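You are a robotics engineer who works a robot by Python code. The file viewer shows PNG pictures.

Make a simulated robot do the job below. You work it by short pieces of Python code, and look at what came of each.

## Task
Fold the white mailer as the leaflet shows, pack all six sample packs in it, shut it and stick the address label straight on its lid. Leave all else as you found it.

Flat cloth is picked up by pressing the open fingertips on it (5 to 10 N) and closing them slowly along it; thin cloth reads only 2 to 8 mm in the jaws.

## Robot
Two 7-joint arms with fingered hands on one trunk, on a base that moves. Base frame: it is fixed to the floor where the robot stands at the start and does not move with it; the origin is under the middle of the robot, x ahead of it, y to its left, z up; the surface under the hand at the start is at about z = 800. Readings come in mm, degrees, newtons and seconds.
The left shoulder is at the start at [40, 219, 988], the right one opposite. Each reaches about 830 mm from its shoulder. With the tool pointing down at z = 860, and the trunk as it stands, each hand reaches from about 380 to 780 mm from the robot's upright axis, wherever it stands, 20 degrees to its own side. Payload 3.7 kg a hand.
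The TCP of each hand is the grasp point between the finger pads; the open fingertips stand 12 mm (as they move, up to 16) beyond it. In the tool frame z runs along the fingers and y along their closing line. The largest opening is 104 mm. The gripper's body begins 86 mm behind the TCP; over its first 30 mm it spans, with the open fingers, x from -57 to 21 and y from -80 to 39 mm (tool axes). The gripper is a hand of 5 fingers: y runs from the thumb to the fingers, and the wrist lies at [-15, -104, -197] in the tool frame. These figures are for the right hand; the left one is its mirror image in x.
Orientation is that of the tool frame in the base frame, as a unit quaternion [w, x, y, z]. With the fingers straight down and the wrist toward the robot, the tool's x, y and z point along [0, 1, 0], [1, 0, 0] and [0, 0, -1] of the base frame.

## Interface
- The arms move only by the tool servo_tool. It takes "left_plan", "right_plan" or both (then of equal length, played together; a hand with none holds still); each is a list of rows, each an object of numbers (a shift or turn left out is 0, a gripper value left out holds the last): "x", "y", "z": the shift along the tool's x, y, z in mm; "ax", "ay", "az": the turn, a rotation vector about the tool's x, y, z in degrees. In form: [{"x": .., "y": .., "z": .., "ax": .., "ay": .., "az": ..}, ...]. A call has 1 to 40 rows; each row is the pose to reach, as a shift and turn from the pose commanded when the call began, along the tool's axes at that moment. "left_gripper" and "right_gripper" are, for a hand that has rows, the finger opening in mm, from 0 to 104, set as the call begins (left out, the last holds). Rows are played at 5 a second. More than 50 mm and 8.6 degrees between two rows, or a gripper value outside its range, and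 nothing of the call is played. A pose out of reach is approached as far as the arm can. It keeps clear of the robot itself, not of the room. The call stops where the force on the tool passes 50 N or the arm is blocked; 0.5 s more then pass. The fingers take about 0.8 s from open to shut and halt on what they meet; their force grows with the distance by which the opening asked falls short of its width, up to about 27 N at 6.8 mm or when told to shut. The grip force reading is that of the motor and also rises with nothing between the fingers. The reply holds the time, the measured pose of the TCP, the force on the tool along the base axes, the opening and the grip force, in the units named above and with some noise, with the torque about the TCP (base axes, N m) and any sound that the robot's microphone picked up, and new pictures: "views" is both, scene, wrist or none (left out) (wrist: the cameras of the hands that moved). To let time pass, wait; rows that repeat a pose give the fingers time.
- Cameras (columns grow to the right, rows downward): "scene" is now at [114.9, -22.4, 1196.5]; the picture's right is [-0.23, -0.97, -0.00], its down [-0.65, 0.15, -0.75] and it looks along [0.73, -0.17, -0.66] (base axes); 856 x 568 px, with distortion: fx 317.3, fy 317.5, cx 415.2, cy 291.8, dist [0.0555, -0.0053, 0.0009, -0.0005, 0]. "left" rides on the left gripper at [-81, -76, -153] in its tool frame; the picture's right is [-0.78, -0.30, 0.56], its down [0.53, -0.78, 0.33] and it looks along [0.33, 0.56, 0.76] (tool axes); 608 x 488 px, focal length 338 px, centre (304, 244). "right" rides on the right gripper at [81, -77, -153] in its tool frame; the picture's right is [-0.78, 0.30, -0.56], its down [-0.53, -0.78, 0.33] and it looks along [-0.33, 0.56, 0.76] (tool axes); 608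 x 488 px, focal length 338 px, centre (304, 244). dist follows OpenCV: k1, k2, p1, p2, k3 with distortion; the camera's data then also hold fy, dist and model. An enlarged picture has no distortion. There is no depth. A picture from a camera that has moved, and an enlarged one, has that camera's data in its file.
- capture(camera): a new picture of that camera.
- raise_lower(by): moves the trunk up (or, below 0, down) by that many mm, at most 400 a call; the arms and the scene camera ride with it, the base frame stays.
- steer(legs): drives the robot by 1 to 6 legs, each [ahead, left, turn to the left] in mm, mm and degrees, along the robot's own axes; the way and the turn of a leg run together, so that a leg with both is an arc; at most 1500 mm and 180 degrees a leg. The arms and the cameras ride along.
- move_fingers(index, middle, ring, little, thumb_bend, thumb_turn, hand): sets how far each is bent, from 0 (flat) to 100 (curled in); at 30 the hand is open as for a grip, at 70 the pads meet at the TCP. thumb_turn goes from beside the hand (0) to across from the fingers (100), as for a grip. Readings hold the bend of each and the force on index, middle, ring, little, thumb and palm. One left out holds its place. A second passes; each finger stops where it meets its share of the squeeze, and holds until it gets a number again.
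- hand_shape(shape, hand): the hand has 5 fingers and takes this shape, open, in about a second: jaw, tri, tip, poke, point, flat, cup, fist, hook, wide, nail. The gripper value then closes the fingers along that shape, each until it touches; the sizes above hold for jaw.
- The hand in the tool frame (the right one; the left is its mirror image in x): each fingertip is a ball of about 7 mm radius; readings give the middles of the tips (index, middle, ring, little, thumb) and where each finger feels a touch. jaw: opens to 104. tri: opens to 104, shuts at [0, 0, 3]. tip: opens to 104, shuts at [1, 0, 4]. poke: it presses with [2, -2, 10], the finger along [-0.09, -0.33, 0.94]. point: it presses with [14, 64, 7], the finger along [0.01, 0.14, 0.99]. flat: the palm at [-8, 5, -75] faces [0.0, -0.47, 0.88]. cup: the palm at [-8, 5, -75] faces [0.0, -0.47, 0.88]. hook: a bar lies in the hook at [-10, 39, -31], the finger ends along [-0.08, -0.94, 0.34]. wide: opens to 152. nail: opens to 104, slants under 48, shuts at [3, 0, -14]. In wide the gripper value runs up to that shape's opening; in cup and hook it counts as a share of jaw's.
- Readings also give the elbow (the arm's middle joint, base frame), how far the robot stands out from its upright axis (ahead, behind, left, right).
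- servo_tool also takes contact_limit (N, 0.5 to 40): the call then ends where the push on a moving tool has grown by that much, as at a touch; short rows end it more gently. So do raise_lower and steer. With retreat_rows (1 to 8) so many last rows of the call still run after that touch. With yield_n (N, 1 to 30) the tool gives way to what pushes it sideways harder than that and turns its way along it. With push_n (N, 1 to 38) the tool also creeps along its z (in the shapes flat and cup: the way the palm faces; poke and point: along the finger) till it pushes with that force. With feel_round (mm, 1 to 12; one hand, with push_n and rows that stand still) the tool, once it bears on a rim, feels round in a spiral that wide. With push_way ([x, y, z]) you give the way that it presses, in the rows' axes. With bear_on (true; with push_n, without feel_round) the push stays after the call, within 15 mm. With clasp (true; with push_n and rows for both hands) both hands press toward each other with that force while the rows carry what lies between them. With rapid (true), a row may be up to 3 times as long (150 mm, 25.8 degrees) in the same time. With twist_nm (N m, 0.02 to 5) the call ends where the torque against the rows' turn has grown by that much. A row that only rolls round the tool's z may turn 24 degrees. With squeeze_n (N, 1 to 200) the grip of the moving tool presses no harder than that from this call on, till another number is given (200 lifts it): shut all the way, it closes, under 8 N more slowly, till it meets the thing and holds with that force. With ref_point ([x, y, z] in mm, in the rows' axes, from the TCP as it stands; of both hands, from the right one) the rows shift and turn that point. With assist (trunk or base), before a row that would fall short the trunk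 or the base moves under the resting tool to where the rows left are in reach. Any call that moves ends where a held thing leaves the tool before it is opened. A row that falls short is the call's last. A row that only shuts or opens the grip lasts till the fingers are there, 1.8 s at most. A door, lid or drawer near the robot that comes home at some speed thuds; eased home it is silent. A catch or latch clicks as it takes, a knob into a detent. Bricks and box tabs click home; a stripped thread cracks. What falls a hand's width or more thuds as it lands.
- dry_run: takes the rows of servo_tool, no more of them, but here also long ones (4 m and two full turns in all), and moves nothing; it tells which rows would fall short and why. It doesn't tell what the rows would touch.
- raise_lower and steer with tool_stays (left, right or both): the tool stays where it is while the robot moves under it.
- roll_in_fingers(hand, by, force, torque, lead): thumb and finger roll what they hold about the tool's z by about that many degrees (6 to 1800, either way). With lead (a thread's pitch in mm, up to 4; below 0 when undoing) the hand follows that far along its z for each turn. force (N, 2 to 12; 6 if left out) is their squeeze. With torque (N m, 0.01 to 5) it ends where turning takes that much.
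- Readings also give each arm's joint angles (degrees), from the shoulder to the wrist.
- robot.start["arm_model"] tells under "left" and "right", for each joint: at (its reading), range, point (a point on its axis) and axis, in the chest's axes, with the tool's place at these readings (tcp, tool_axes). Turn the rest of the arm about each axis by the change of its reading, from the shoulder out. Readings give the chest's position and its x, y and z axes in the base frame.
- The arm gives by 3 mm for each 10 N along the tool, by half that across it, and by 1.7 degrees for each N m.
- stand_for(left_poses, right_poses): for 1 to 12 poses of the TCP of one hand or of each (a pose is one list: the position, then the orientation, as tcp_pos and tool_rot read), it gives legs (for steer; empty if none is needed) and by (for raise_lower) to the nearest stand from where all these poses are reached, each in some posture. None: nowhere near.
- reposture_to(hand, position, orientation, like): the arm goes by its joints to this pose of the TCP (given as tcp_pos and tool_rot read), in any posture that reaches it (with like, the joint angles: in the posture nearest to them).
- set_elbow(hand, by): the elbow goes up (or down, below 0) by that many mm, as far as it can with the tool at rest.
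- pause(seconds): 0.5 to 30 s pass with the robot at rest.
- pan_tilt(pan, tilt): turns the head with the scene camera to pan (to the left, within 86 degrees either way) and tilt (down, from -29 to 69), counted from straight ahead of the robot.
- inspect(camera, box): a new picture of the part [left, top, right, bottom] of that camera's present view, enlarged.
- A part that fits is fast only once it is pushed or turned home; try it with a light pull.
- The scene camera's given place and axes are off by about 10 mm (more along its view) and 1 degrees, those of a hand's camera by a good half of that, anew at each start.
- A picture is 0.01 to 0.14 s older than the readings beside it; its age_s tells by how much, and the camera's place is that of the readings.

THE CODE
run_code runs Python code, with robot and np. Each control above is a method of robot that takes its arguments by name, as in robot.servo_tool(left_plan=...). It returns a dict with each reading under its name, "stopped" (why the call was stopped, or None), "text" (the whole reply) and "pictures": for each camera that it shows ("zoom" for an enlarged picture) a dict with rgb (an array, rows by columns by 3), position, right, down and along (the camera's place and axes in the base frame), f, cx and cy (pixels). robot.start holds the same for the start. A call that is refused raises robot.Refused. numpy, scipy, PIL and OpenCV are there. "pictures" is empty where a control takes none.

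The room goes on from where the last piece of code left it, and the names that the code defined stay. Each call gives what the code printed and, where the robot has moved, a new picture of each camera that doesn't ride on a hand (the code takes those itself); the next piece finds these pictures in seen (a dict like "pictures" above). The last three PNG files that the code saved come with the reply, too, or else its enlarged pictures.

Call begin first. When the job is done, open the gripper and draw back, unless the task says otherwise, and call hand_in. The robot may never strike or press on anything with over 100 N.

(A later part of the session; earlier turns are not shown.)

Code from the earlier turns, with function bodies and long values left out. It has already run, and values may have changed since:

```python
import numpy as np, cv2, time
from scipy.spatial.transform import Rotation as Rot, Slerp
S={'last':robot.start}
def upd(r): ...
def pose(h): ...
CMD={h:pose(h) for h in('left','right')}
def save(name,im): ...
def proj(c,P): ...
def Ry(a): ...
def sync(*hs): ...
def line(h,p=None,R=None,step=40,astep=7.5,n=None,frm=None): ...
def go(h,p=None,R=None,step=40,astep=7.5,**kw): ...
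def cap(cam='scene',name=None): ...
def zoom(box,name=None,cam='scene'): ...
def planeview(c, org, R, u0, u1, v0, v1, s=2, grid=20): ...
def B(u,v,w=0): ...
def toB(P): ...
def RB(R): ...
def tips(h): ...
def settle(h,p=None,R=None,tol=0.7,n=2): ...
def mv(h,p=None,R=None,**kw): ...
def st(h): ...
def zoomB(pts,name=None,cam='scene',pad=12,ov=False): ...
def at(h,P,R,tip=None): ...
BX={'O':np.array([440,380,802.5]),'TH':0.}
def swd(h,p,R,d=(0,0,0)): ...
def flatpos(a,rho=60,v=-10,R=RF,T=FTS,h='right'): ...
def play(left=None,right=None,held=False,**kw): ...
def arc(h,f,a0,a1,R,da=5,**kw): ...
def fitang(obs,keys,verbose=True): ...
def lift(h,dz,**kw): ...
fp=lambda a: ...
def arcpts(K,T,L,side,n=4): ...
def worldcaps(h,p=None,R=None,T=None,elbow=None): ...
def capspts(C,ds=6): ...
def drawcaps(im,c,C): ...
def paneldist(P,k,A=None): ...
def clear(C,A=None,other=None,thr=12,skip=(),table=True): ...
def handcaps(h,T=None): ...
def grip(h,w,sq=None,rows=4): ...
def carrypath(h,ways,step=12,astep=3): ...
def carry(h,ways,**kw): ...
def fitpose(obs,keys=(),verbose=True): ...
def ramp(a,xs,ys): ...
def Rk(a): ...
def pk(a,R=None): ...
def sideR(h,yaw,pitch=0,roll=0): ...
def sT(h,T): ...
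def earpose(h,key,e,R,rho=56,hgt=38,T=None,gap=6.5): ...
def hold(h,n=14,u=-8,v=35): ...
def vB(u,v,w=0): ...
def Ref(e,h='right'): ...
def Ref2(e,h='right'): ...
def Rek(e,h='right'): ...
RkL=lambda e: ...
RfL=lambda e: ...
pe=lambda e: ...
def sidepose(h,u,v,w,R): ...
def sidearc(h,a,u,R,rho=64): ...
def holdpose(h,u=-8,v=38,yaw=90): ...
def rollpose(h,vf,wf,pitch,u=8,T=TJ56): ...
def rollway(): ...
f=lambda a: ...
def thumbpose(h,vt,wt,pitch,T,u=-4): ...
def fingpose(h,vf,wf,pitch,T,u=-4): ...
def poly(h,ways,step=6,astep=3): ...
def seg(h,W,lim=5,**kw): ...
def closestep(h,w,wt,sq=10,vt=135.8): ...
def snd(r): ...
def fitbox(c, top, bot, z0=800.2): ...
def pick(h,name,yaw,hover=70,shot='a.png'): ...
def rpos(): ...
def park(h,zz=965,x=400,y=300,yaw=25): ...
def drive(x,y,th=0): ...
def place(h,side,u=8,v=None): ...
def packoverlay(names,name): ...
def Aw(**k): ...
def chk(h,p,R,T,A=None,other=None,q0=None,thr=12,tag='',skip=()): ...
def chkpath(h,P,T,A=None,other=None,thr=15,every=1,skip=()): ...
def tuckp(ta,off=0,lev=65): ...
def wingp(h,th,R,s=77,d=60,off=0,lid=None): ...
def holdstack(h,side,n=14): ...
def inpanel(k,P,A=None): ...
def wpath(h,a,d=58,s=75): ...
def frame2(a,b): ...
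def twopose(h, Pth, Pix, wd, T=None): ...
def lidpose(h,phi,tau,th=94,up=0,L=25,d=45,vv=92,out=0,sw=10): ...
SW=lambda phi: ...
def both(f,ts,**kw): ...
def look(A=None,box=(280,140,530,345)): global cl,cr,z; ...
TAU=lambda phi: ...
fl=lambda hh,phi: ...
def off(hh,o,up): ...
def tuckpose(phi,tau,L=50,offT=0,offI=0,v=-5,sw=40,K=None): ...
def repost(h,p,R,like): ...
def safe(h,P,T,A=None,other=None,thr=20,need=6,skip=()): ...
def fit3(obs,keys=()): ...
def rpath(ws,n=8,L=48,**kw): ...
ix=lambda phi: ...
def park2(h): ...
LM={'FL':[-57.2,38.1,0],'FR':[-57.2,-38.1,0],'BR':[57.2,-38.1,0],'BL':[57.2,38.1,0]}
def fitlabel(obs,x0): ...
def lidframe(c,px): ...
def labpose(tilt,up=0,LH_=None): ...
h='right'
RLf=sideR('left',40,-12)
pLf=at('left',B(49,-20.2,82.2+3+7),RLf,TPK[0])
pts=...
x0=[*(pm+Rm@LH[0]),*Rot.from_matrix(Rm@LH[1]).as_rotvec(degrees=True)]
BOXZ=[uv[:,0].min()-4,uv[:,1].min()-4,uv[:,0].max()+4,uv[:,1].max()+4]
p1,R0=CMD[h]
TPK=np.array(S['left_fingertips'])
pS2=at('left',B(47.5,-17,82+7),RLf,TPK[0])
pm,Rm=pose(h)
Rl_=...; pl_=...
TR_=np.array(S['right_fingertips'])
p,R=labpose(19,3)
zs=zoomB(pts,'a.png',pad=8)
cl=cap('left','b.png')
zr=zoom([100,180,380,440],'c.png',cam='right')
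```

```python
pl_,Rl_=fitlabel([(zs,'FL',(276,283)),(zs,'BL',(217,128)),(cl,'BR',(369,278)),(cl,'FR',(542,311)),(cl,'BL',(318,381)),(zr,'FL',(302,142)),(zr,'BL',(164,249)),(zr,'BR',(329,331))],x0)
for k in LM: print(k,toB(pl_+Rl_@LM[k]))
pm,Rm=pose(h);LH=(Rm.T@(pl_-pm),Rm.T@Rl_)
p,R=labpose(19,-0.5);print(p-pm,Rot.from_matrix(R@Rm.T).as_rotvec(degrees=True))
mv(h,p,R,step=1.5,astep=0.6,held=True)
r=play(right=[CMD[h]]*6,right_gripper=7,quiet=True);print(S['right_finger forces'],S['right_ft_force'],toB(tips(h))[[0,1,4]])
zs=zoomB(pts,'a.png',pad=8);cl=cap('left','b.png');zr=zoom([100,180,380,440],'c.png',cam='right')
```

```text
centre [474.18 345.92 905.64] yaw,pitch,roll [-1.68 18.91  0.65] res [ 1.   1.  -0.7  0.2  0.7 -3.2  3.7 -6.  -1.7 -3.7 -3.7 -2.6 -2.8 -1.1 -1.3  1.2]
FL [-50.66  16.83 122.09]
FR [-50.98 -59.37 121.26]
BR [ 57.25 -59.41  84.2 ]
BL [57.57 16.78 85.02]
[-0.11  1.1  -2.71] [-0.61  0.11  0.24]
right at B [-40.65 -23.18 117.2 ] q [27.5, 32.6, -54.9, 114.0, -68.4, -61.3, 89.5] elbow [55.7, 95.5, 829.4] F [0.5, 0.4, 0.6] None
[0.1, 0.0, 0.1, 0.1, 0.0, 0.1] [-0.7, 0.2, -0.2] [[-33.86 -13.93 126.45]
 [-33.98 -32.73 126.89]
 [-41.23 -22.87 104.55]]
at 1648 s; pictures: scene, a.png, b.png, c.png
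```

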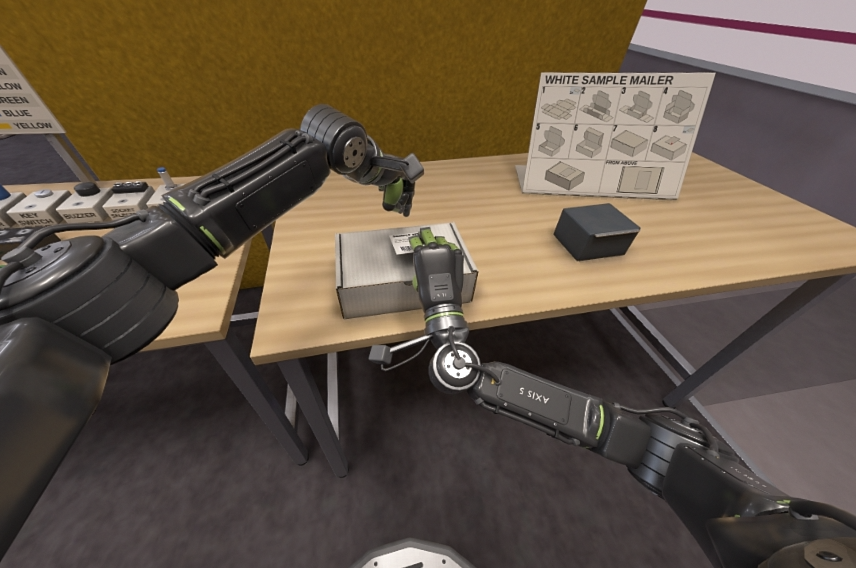

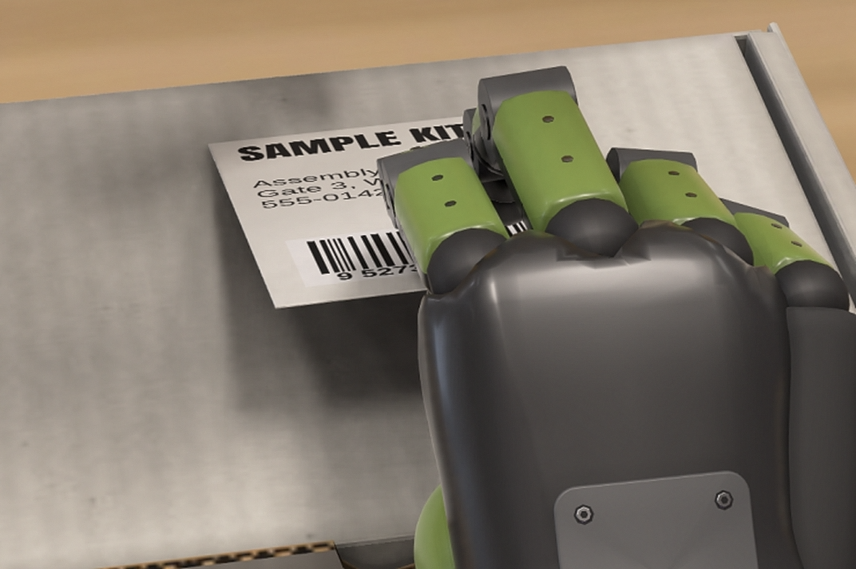

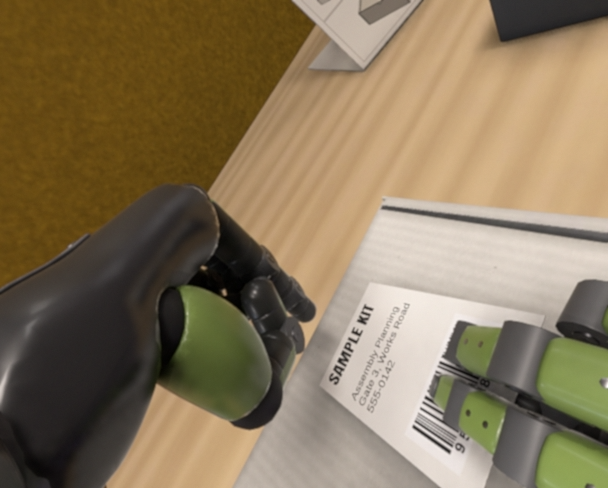

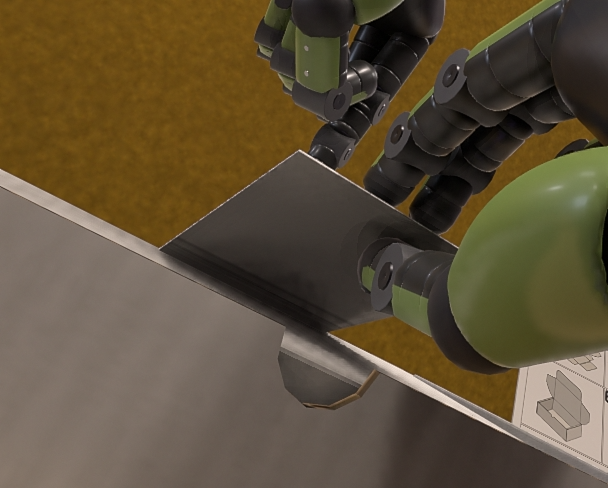

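```python
pl_,Rl_=fitlabel([(zs,'FL',(275,308)),(zs,'BL',(208,143)),(cl,'BR',(370,282)),(cl,'FR',(544,315)),(cl,'BL',(320,386)),(zr,'FL',(300,151)),(zr,'BL',(159,248)),(zr,'BR',(328,332))],x0)
for k in LM: print(k,toB(pl_+Rl_@LM[k]))
yaw=Rot.from_matrix(Rl_).as_euler('ZYX',degrees=True)[0]-BX['TH'];print(yaw)
if abs(yaw)<1.0:
    p0,R0=CMD[h]
    P=[(p0+vB(-d,0,-min(d,16)*0.3),R0) for d in np.arange(1.5,38,1.5)]
    r=play(right=P+[P[-1]]*3,quiet=True,contact_limit=3);print(r['stopped'],snd(r),S['right_finger forces'])
zs=zoomB(pts,'a.png',pad=8);cl=cap('left','b.png')
```

```text
centre [473.91 347.42 901.51] yaw,pitch,roll [-0.85 18.04  0.21] res [ 0.1  0.9 -0.2  0.5 -0.2 -2.7  3.  -3.9 -1.4 -3.6 -1.7 -2.  -0.5  0.1 -3.3  0. ]
FL [-51.89  17.54 116.86]
FR [-50.91 -58.65 116.6 ]
BR [ 57.85 -57.13  81.17]
BL [56.87 19.06 81.43]
0.8001151748144315
None [] [0.0, 0.0, 0.0, 0.0, 0.0, 0.0]
at 1654 s; pictures: scene, a.png, b.png
```

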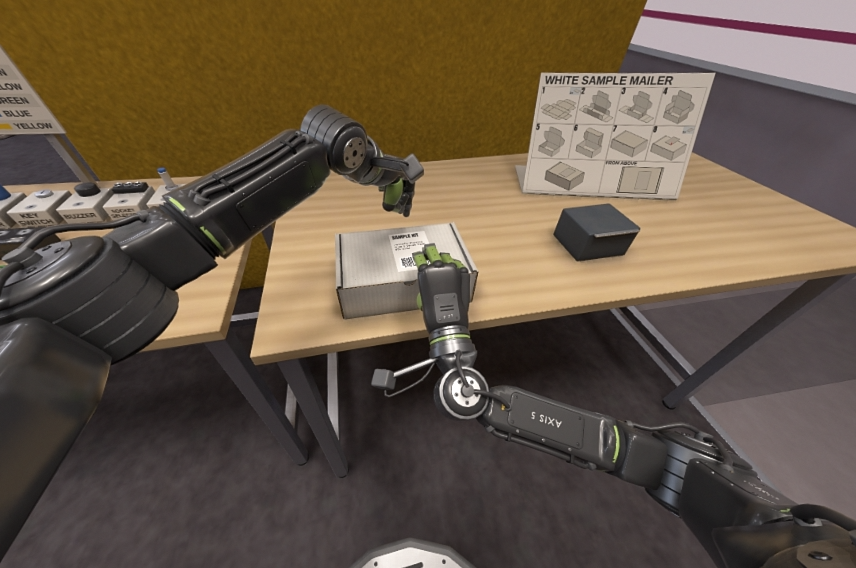

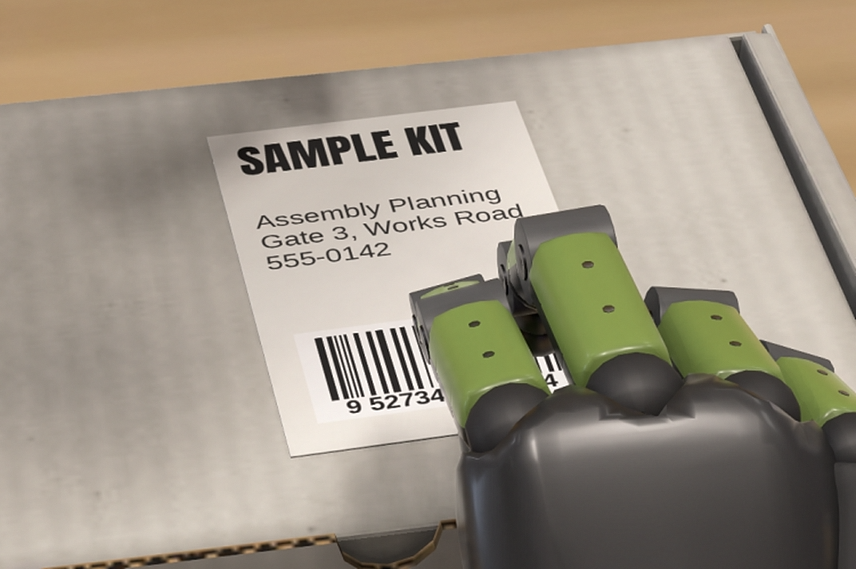

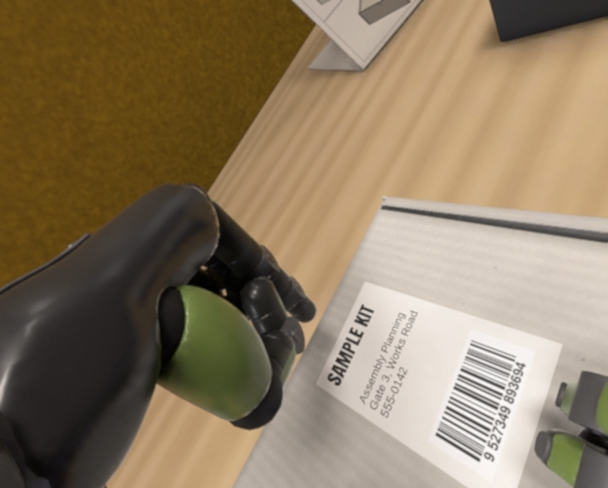

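```python
sync(h);go(h,CMD[h][0]+vB(-15,0,30),step=6,quiet=True);go(h,CMD[h][0]+vB(-10,-200,60),step=20,quiet=True)
zb=zoomB([B(-90,-135,82),B(-90,135,82),B(90,135,85),B(90,-135,85)],'a.png',pad=3)
def lidview(c,name,s=3.2):
    Rl=RB(Ry(-1.0));im=planeview(c,B(0,0,81),Rl,-95,95,-135,135,s=s,grid=0)
    for u,v in [(57.2,17.9),(57.2,-58.3),(-57.2,-58.3),(-57.2,17.9)]:
        cv2.drawMarker(im,(int(round((135-v)*s)),int(round((95-u)*s))),(255,0,0),cv2.MARKER_CROSS,8,1)
    save(name,im);return im
_=lidview(zb,'b.png')
```

```text
at 1658 s; pictures: scene, a.png, b.png
```

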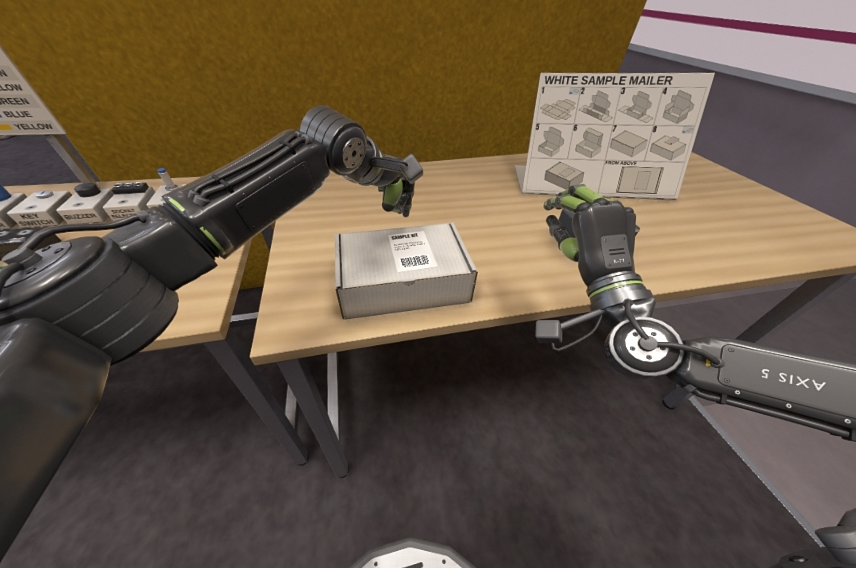

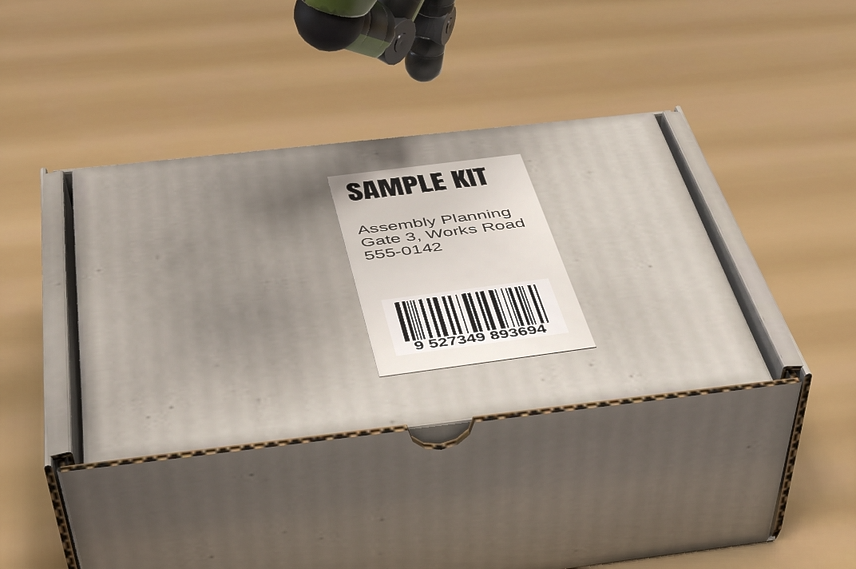

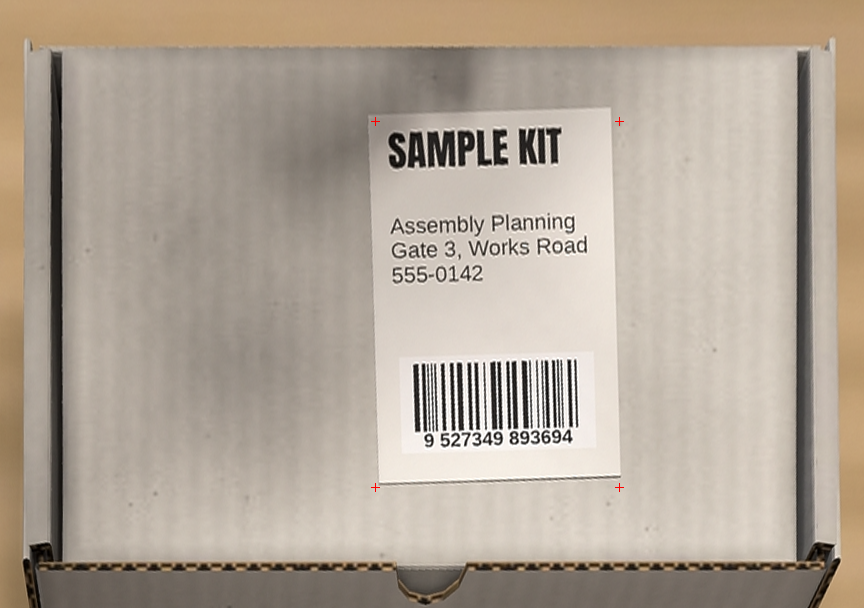

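```python
def labelmeas(c=None,name=None):
    c=c or zoomB([B(-65,-68,82),B(-65,28,82),B(68,28,82),B(68,-68,82)],pad=2)
    s=6;im=planeview(c,B(0,0,81),RB(Ry(-1.0)),-66,68,-68,28,s=s,grid=0)
    if name: save(name,im)
    g=cv2.GaussianBlur(cv2.cvtColor(im,cv2.COLOR_RGB2GRAY).astype(float),(0,0),1.2)
    us=[];vs=[]
    for u in np.arange(-48,52,4):
        r0=int((68-u)*s);row=g[r0-8:r0+8].mean(0);d=-np.gradient(row);a,b=int((28+52.5)*s),int((28+63)*s);j=a+np.argmax(d[a:b])
        us.append(u);vs.append(28-(j+.5)/s)
    us,vs=np.array(us),np.array(vs);k=np.ones(len(us),bool)
    for i in range(3):
        pf=np.polyfit(us[k],vs[k],1);e=np.abs(np.polyval(pf,us)-vs);k=e<=max(0.25,np.percentile(e,75))
    print('right edge: yaw %.2f, v at centre %.1f, scatter %.2f'%(np.degrees(np.arctan(pf[0])),pf[1],e[k].std()));return np.degrees(np.arctan(pf[0])),pf[1]
labelmeas()
hl='left';TPK=np.array(S['left_fingertips']);pN=at(hl,B(50,29,82+7),RLf,TPK[0])
go(hl,pN+vB(0,0,30),RLf,step=12,quiet=True);go(hl,pN+vB(0,0,8),RLf,step=6,quiet=True);settle(hl)
r=go(hl,pN+vB(0,0,-5),RLf,step=1,quiet=True,contact_limit=1.2);sync(hl);print(toB(tips(hl))[0],S['left_finger forces'])
PW=[float(x) for x in RLf.T@[0,0,-1]]
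y0,_=labelmeas()
for i in range(7):
    p0=CMD[hl][0].copy();r=play(left=[(p0+vB(0,-d,0),CMD[hl][1]) for d in (0.7,1.4,1.4,1.4)],quiet=True,push_n=1.2,push_way=PW);sync(hl)
    print(toB(tips(hl))[0],S['left_finger forces'][0],r['stopped']);y,_=labelmeas(name='a.png')
    if y<0.6: break
```

```text
right edge: yaw 1.51, v at centre -57.5, scatter 0.02
  !! ["stopped in row 10 (left hand): the force on the tool changed by as much as was asked; the commanded pose now lies on the row's line, as far along as the tool got"]
[49.2  30.19 87.16] [0.6, 0.0, 0.0, 0.0, 0.0, 0.0]
right edge: yaw 1.51, v at centre -57.6, scatter 0.02
[48.47 27.67 88.86] 2.8 None
right edge: yaw 1.53, v at centre -57.6, scatter 0.02
[49.58 25.36 88.51] 0.8 None
right edge: yaw 1.52, v at centre -57.6, scatter 0.02
[50.89 25.4  88.81] 0.7 None
right edge: yaw 0.61, v at centre -58.5, scatter 0.02
[48.25 22.11 87.81] 0.0 None
right edge: yaw 0.24, v at centre -58.9, scatter 0.02
at 1669 s; pictures: scene, a.png
```

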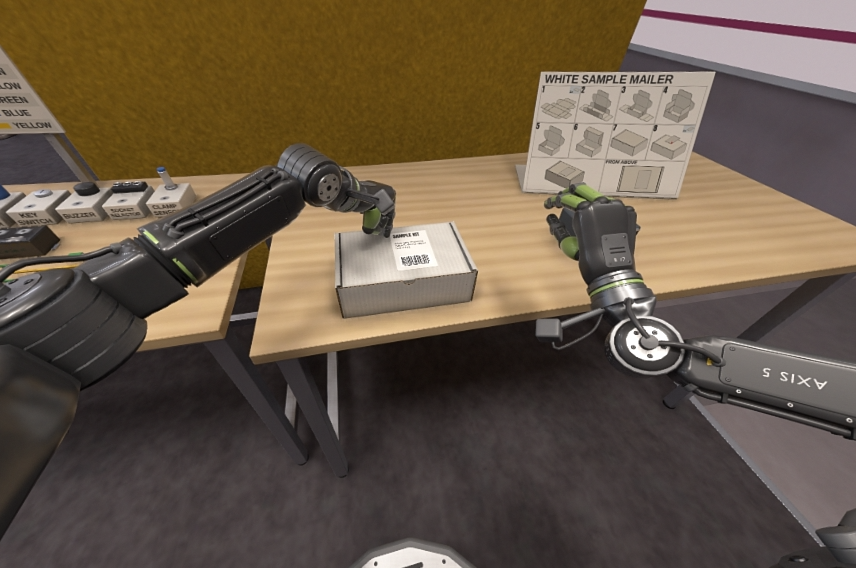

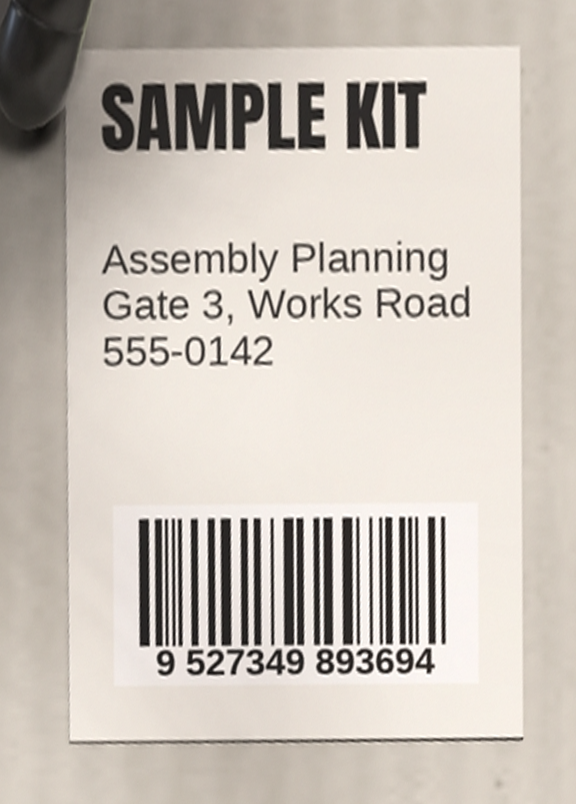

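```python
sync(hl);go(hl,CMD[hl][0]+vB(0,2,8),step=2,quiet=True)
def dab(u,v,n=9,rows=14):
    p=at(hl,B(u,v,81+u*0.018+7.5),RLf,TPK[0]);sync(hl)
    go(hl,p+vB(0,0,9),RLf,step=10,quiet=True);settle(hl,n=1)
    r=go(hl,p+vB(0,0,-7),RLf,step=1.5,quiet=True,contact_limit=1.5);sync(hl)
    r=play(left=[CMD[hl]]*rows,quiet=True,push_n=n,push_way=PW)
    print((u,v),'tip',toB(tips(hl))[0].round(1),'F',r.get('left_mean force'),S['left_ft_force'],'ff',S['left_finger forces'],r['stopped'],snd(r));sync(hl)
    go(hl,CMD[hl][0]+[0,0,12],step=3,quiet=True)
dab(0,-20)
labelmeas(name='a.png')
```

```text
!! ["stopped in row 11 (left hand): the force on the tool changed by as much as was asked; the commanded pose now lies on the row's line, as far along as the tool got"]
(0, -20) tip [  1.7 -18.8  88.9] F [0.23, 0.48, 8.59] [-1.1, 0.9, 10.4] ff [9.8, 0.0, 0.0, 0.0, 0.0, 0.0] None []
right edge: yaw -0.18, v at centre -59.5, scatter 0.02
at 1681 s; pictures: scene, a.png
```

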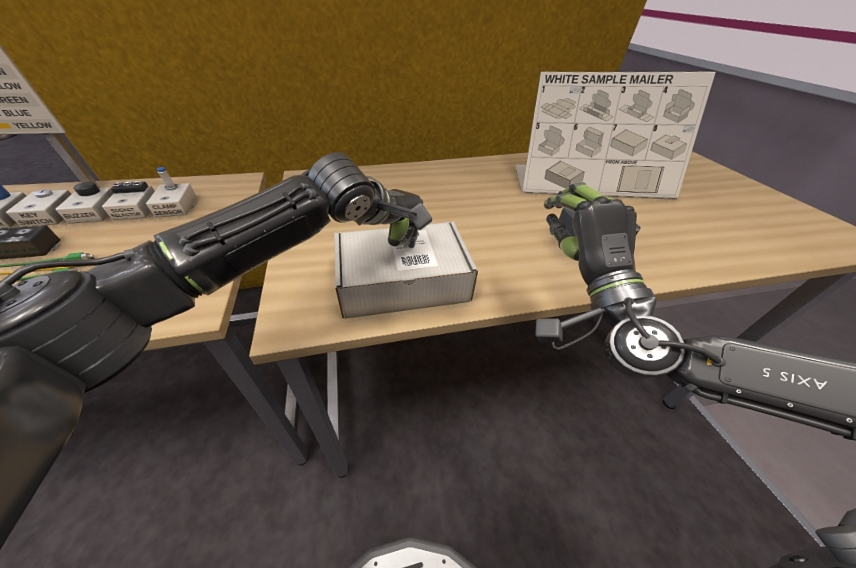

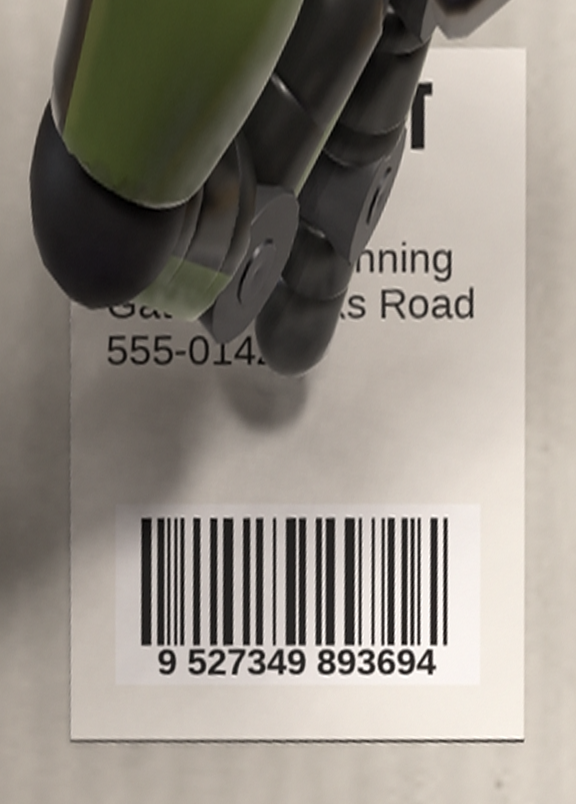

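```python
for u,v in [(46,-46),(46,-20),(46,5),(2,5),(-42,5),(-42,-20),(-42,-46),(2,-46)]:
    dab(u,v,n=8,rows=10)
go(hl,CMD[hl][0]+vB(20,90,25),step=15,quiet=True)
labelmeas(name='a.png')
```

```text
!! ["stopped in row 10 (left hand): the force on the tool changed by as much as was asked; the commanded pose now lies on the row's line, as far along as the tool got"]
(46, -46) tip [ 47.9 -47.7  87.1] F [0.05, 1.41, 6.84] [-0.8, 1.8, 8.2] ff [8.6, 0.0, 0.0, 0.1, 0.0, 0.1] None []
  !! ["stopped in row 8 (left hand): the force on the tool changed by as much as was asked; the commanded pose now lies on the row's line, as far along as the tool got"]
(46, -20) tip [ 45.5 -21.6  88.5] F [0.41, -0.06, 6.95] [2.6, -1.2, 8.2] ff [7.9, 0.1, 0.0, 0.1, 0.0, 0.1] None []
  !! ["stopped in row 10 (left hand): the force on the tool changed by as much as was asked; the commanded pose now lies on the row's line, as far along as the tool got"]
(46, 5) tip [44.   5.9 87.9] F [-0.16, 0.97, 6.86] [-1.2, 2.1, 7.8] ff [8.2, 0.1, 0.0, 0.0, 0.1, 0.0] None []
  !! ["stopped in row 11 (left hand): the force on the tool changed by as much as was asked; the commanded pose now lies on the row's line, as far along as the tool got"]
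(2, 5) tip [ 2.9  6.5 86.4] F [-0.01, 0.06, 6.95] [-1.6, 1.8, 9.6] ff [9.2, 0.0, 0.0, 0.0, 0.0, 0.0] None []
  !! ["stopped in row 10 (left hand): the force on the tool changed by as much as was asked; the commanded pose now lies on the row's line, as far along as the tool got"]
(-42, 5) tip [-44.3   5.4  85. ] F [0.71, 0.81, 6.96] [0.4, 2.2, 8.6] ff [8.1, 0.0, 0.1, 0.0, 0.0, 0.1] None []
  !! ["stopped in row 11 (left hand): the force on the tool changed by as much as was asked; the commanded pose now lies on the row's line, as far along as the tool got"]
(-42, -20) tip [-43.8 -21.2  84.8] F [0.22, 0.26, 7.26] [-0.4, 0.1, 8.8] ff [7.8, 0.0, 0.1, 0.0, 0.0, 0.1] None []
  !! ["stopped in row 9 (left hand): the force on the tool changed by as much as was asked; the commanded pose now lies on the row's line, as far along as the tool got"]
(-42, -46) tip [-42.  -45.8  86.2] F [-0.01, 0.31, 6.82] [0.1, 0.5, 8.2] ff [7.9, 0.1, 0.0, 0.1, 0.0, 0.0] None []
  !! ["stopped in row 10 (left hand): the force on the tool changed by as much as was asked; the commanded pose now lies on the row's line, as far along as the tool got"]
(2, -46) tip [ -0.6 -43.4  86.3] F [0.01, 0.6, 6.92] [0.9, 1.3, 6.9] ff [8.2, 0.1, 0.1, 0.0, 0.0, 0.0] None []
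right edge: yaw -0.21, v at centre -59.4, scatter 0.02
at 1746 s; pictures: scene, a.png
```

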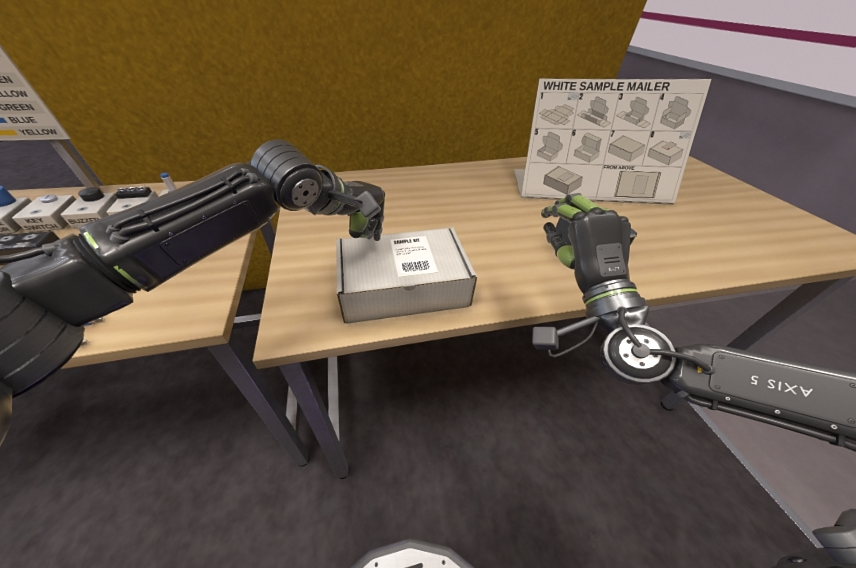

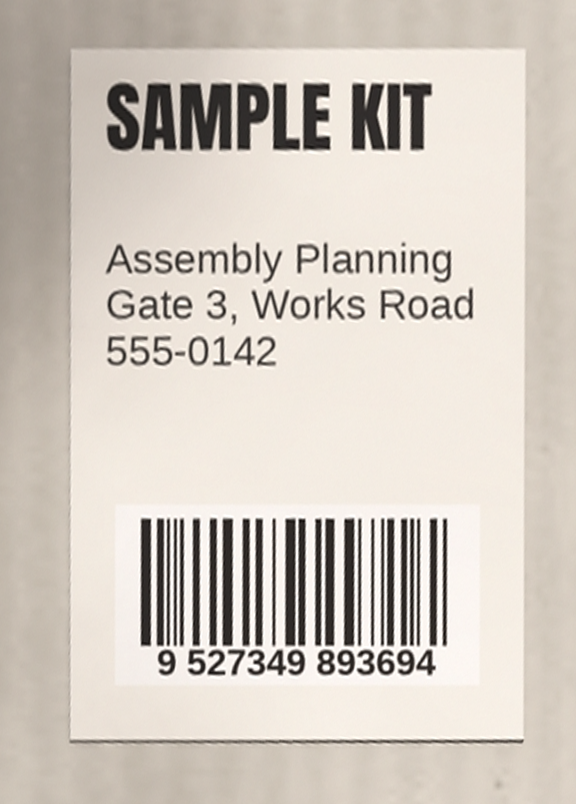

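```python
pN=at(hl,B(-44,26,80+7),RLf,TPK[0]);sync(hl)
go(hl,pN+vB(0,0,25),RLf,step=15,quiet=True);go(hl,pN+vB(0,0,8),RLf,step=6,quiet=True);settle(hl)
r=go(hl,pN+vB(0,0,-7),RLf,step=1,quiet=True,contact_limit=1.2);sync(hl);print(toB(tips(hl))[0],S['left_finger forces'])
y0,v0=labelmeas()
for i in range(9):
    p0=CMD[hl][0].copy();r=play(left=[(p0+vB(0,-d,0),CMD[hl][1]) for d in (0.7,1.4,1.4,1.4)],quiet=True,push_n=1.2,push_way=PW);sync(hl)
    print(toB(tips(hl))[0],S['left_finger forces'][0],r['stopped']);y,v=labelmeas(name='a.png')
    if abs(y-y0)>0.3 or abs(v-v0)>0.5: print('MOVED');break
    if toB(tips(hl))[0][1]<11: break
```

```text
!! ["stopped in row 14 (left hand): the force on the tool changed by as much as was asked; the commanded pose now lies on the row's line, as far along as the tool got"]
[-43.37  26.67  85.83] [0.8, 0.0, 0.1, 0.1, 0.0, 0.0]
right edge: yaw -0.14, v at centre -59.5, scatter 0.02
[-46.46  24.08  82.92] 0.9 None
right edge: yaw -0.14, v at centre -59.5, scatter 0.02
[-45.1   22.99  84.79] 2.1 None
right edge: yaw -0.14, v at centre -59.5, scatter 0.02
[-43.27  21.29  84.53] 2.7 None
right edge: yaw -0.08, v at centre -59.6, scatter 0.03
[-48.33  20.95  85.89] 2.5 None
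right edge: yaw -0.14, v at centre -59.5, scatter 0.02
[-46.28  20.98  87.23] 2.7 None
right edge: yaw 0.00, v at centre -60.3, scatter 0.00
MOVED
at 1759 s; pictures: scene, a.png
```

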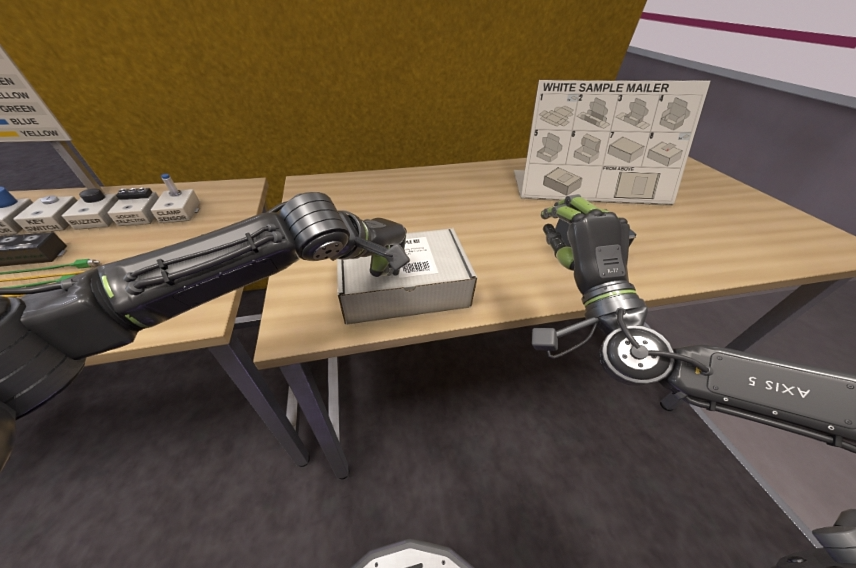

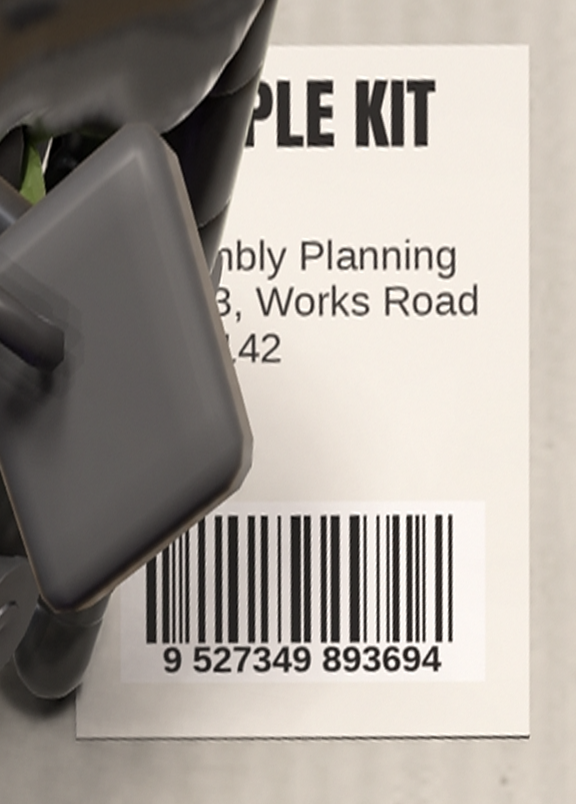

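```python
sync(hl);go(hl,CMD[hl][0]+vB(0,2,12),step=3,quiet=True)
pt=lambda u,v,dz=0: at(hl,B(u,v,80+u*0.018+7+dz),RLf,TPK[0])
go(hl,pt(-46,8,10),RLf,step=8,quiet=True);settle(hl,n=1)
go(hl,pt(-46,8,-7),RLf,step=1.5,quiet=True,contact_limit=1.5);sync(hl)
play(left=[CMD[hl]]*6,quiet=True,push_n=5,push_way=PW);sync(hl)
W=[(52,8),(52,-7),(-46,-7),(-46,-22),(52,-22),(52,-37),(-46,-37),(-46,-52),(52,-52)]
for u,v in W:
    tgt=pt(u,v);cur=CMD[hl][0];d=tgt-cur;d[2]=0.018*(d@vB(1,0,0))
    P=line(hl,cur+d,RLf,step=7);r=play(left=P+[P[-1]]*2,quiet=True,push_n=5,push_way=PW);sync(hl)
    print((u,v),toB(tips(hl))[0].round(1),S['left_ft_force'],r['stopped'],snd(r))
    if r['stopped'] and 'held thing' not in r['stopped']: break
go(hl,CMD[hl][0]+[0,0,12],step=3,quiet=True);go(hl,CMD[hl][0]+[0,0,70],step=15,quiet=True)
mv(hl,B(-70,230,220),sideR(hl,15,-10),step=25,astep=5)
zb=zoomB([B(-90,-135,0),B(-90,135,0),B(90,135,85),B(90,-135,85),B(-90,135,85)],'a.png',pad=5);_=lidview(zb,'b.png');labelmeas()
```

```text
!! ["stopped in row 11 (left hand): the force on the tool changed by as much as was asked; the commanded pose now lies on the row's line, as far along as the tool got"]
(52, 8) [51.8  5.4 88. ] [-1.5, -0.4, 5.3] None []
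(52, -7) [52.2 -4.3 86.8] [-0.4, 1.5, 3.6] None []
(-46, -7) [-51.9  -4.2  85. ] [0.8, 0.5, 4.8] None []
(-46, -22) [-50.9 -20.6  85.1] [-0.5, 1.7, 4.6] None []
(52, -22) [ 49.3 -24.   88.5] [-1.9, -0.8, 5.0] None []
(52, -37) [ 52.6 -36.   89. ] [-0.5, 1.9, 5.0] None []
(-46, -37) [-52.4 -31.3  85.6] [0.5, -0.7, 3.1] None []
(-46, -52) [-59.5 -46.7  83.2] [-1.1, 2.5, 5.9] None []
(52, -52) [ 44.3 -47.7  88.2] [-2.9, 0.3, 6.3] None []
left at B [-68.55 229.92 220.3 ] q [100.7, 45.4, -82.4, 109.7, 66.2, -70.8, 51.8] elbow [145.8, 902.8, 1136.1] F [0.7, -1.3, 0.8] None
right edge: yaw 0.02, v at centre -60.3, scatter 0.01
at 1797 s; pictures: scene, a.png, b.png
```

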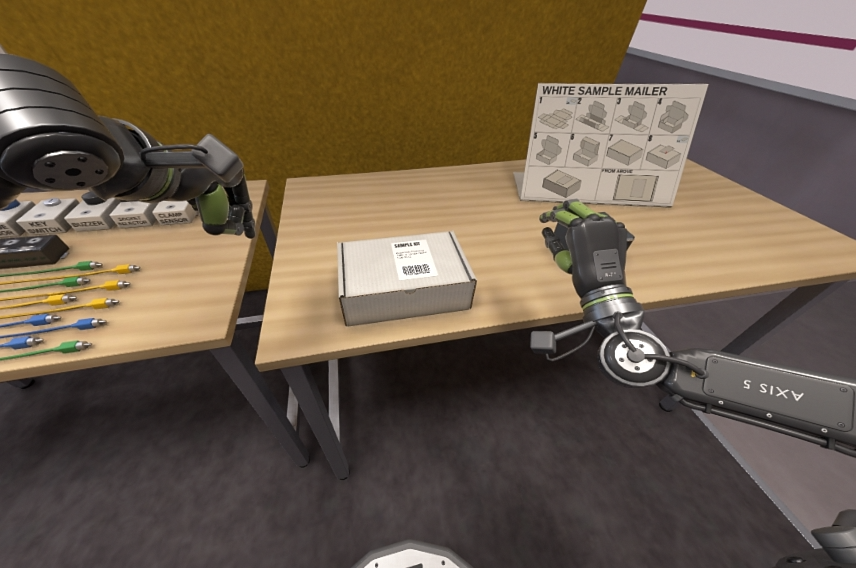

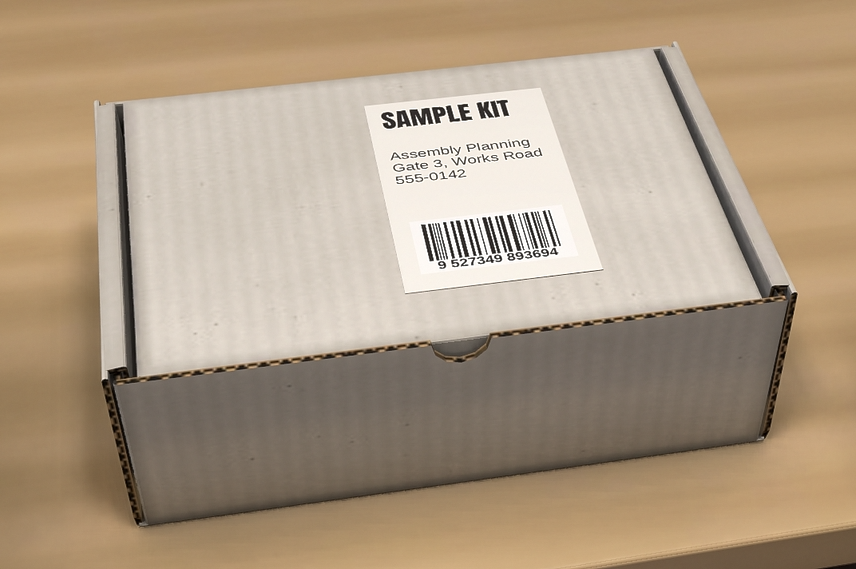

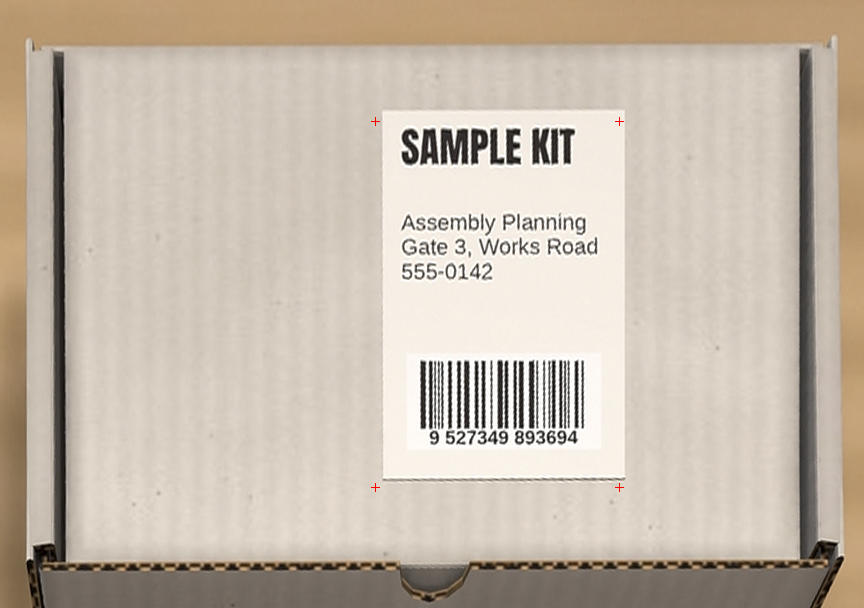

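```python
for hh in('left','right'):
    upd(robot.hand_shape(shape='jaw',hand=hh));sync(hh);grip(hh,100,sq=200,rows=5)
go('right',CMD['right'][0]+[0,-130,30],step=25,quiet=True)
drive(-260,330,0)
upd(robot.pan_tilt(pan=-8,tilt=38))
upd(robot.pause(seconds=15))
c=cap('scene')
zb=zoomB([B(-90,-135,0),B(-90,135,0),B(90,135,85),B(90,-135,85),B(-90,135,85)],'a.png',pad=5)
zd=zoomB([[440,-160,800],[440,-20,800],[570,-20,875],[570,-160,875]],pad=6);im=np.ascontiguousarray(zd['rgb']).copy()
for X in ([449.4,-140.3,875],[458.8,-149.5,873.1],[566.7,-151.2,872.8]): cv2.drawMarker(im,tuple(int(x) for x in proj(zd,np.array(X))),(255,0,0),cv2.MARKER_CROSS,14,1)
save('b.png',im)
print(pose('left')[0],pose('right')[0],S['left_width'],S['right_width'],S['left_ft_force'],S['right_ft_force'])
```

```text
left width 96.9 ff [0.0, 0.0, 0.1, 0.0, 0.0, 0.1] F [0.3, -0.2, -0.5]
right width 95.8 ff [0.0, 0.0, 0.1, 0.0, 0.0, 0.0] F [0.2, 0.1, -0.9]
[-260.6, 335.5, -0.3] None []
[ 277.1  454.5 1022.3] [ 225.8 -128.6 1033.7] 96.9 95.8 [1.0, -0.7, 0.3] [0.1, 0.2, -0.5]
at 1823 s; pictures: scene, a.png, b.png
```

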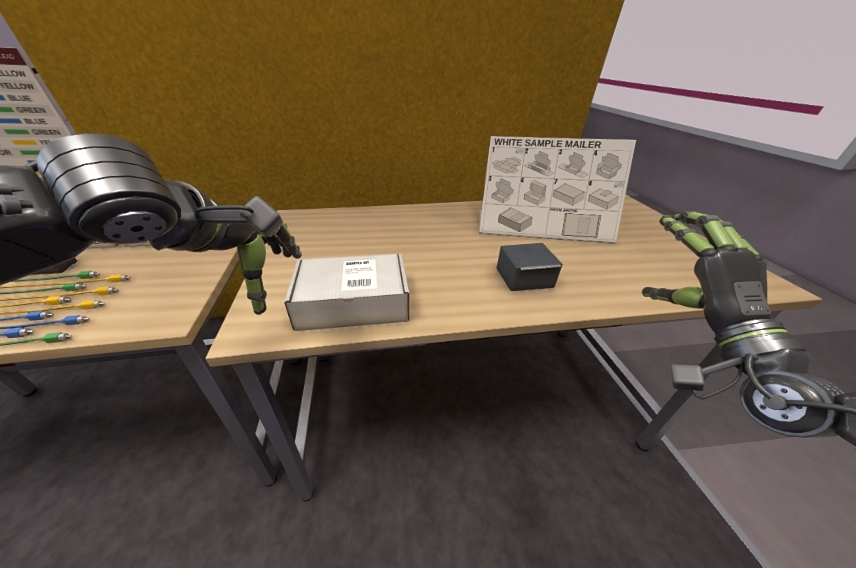

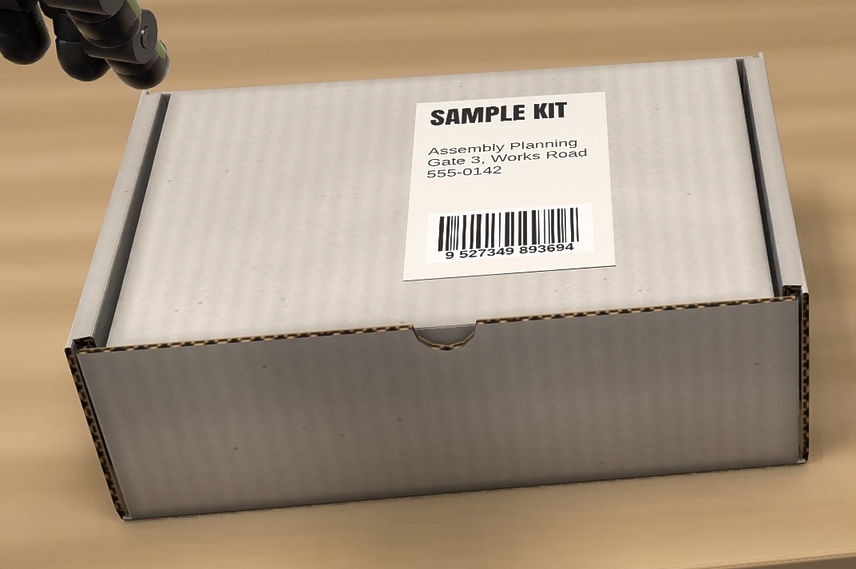

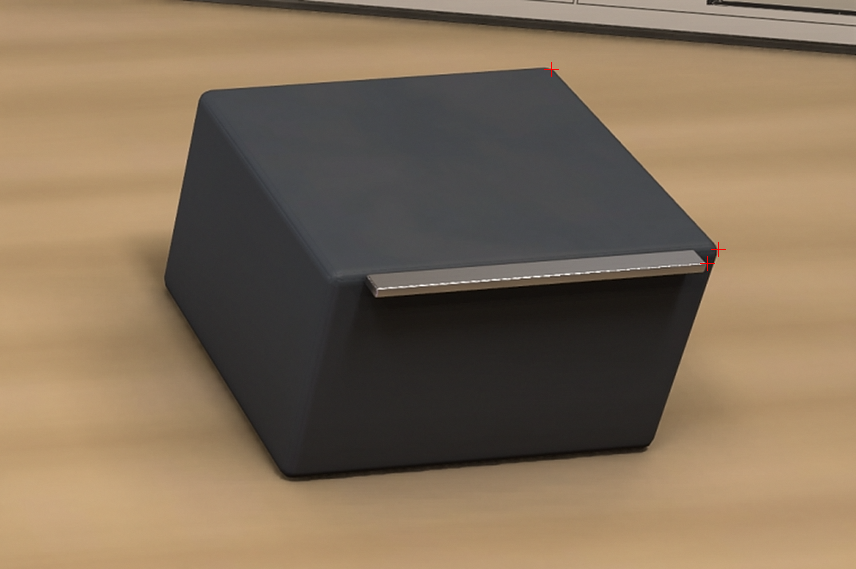

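Request:
hand_in()

```text
Handed in.
```

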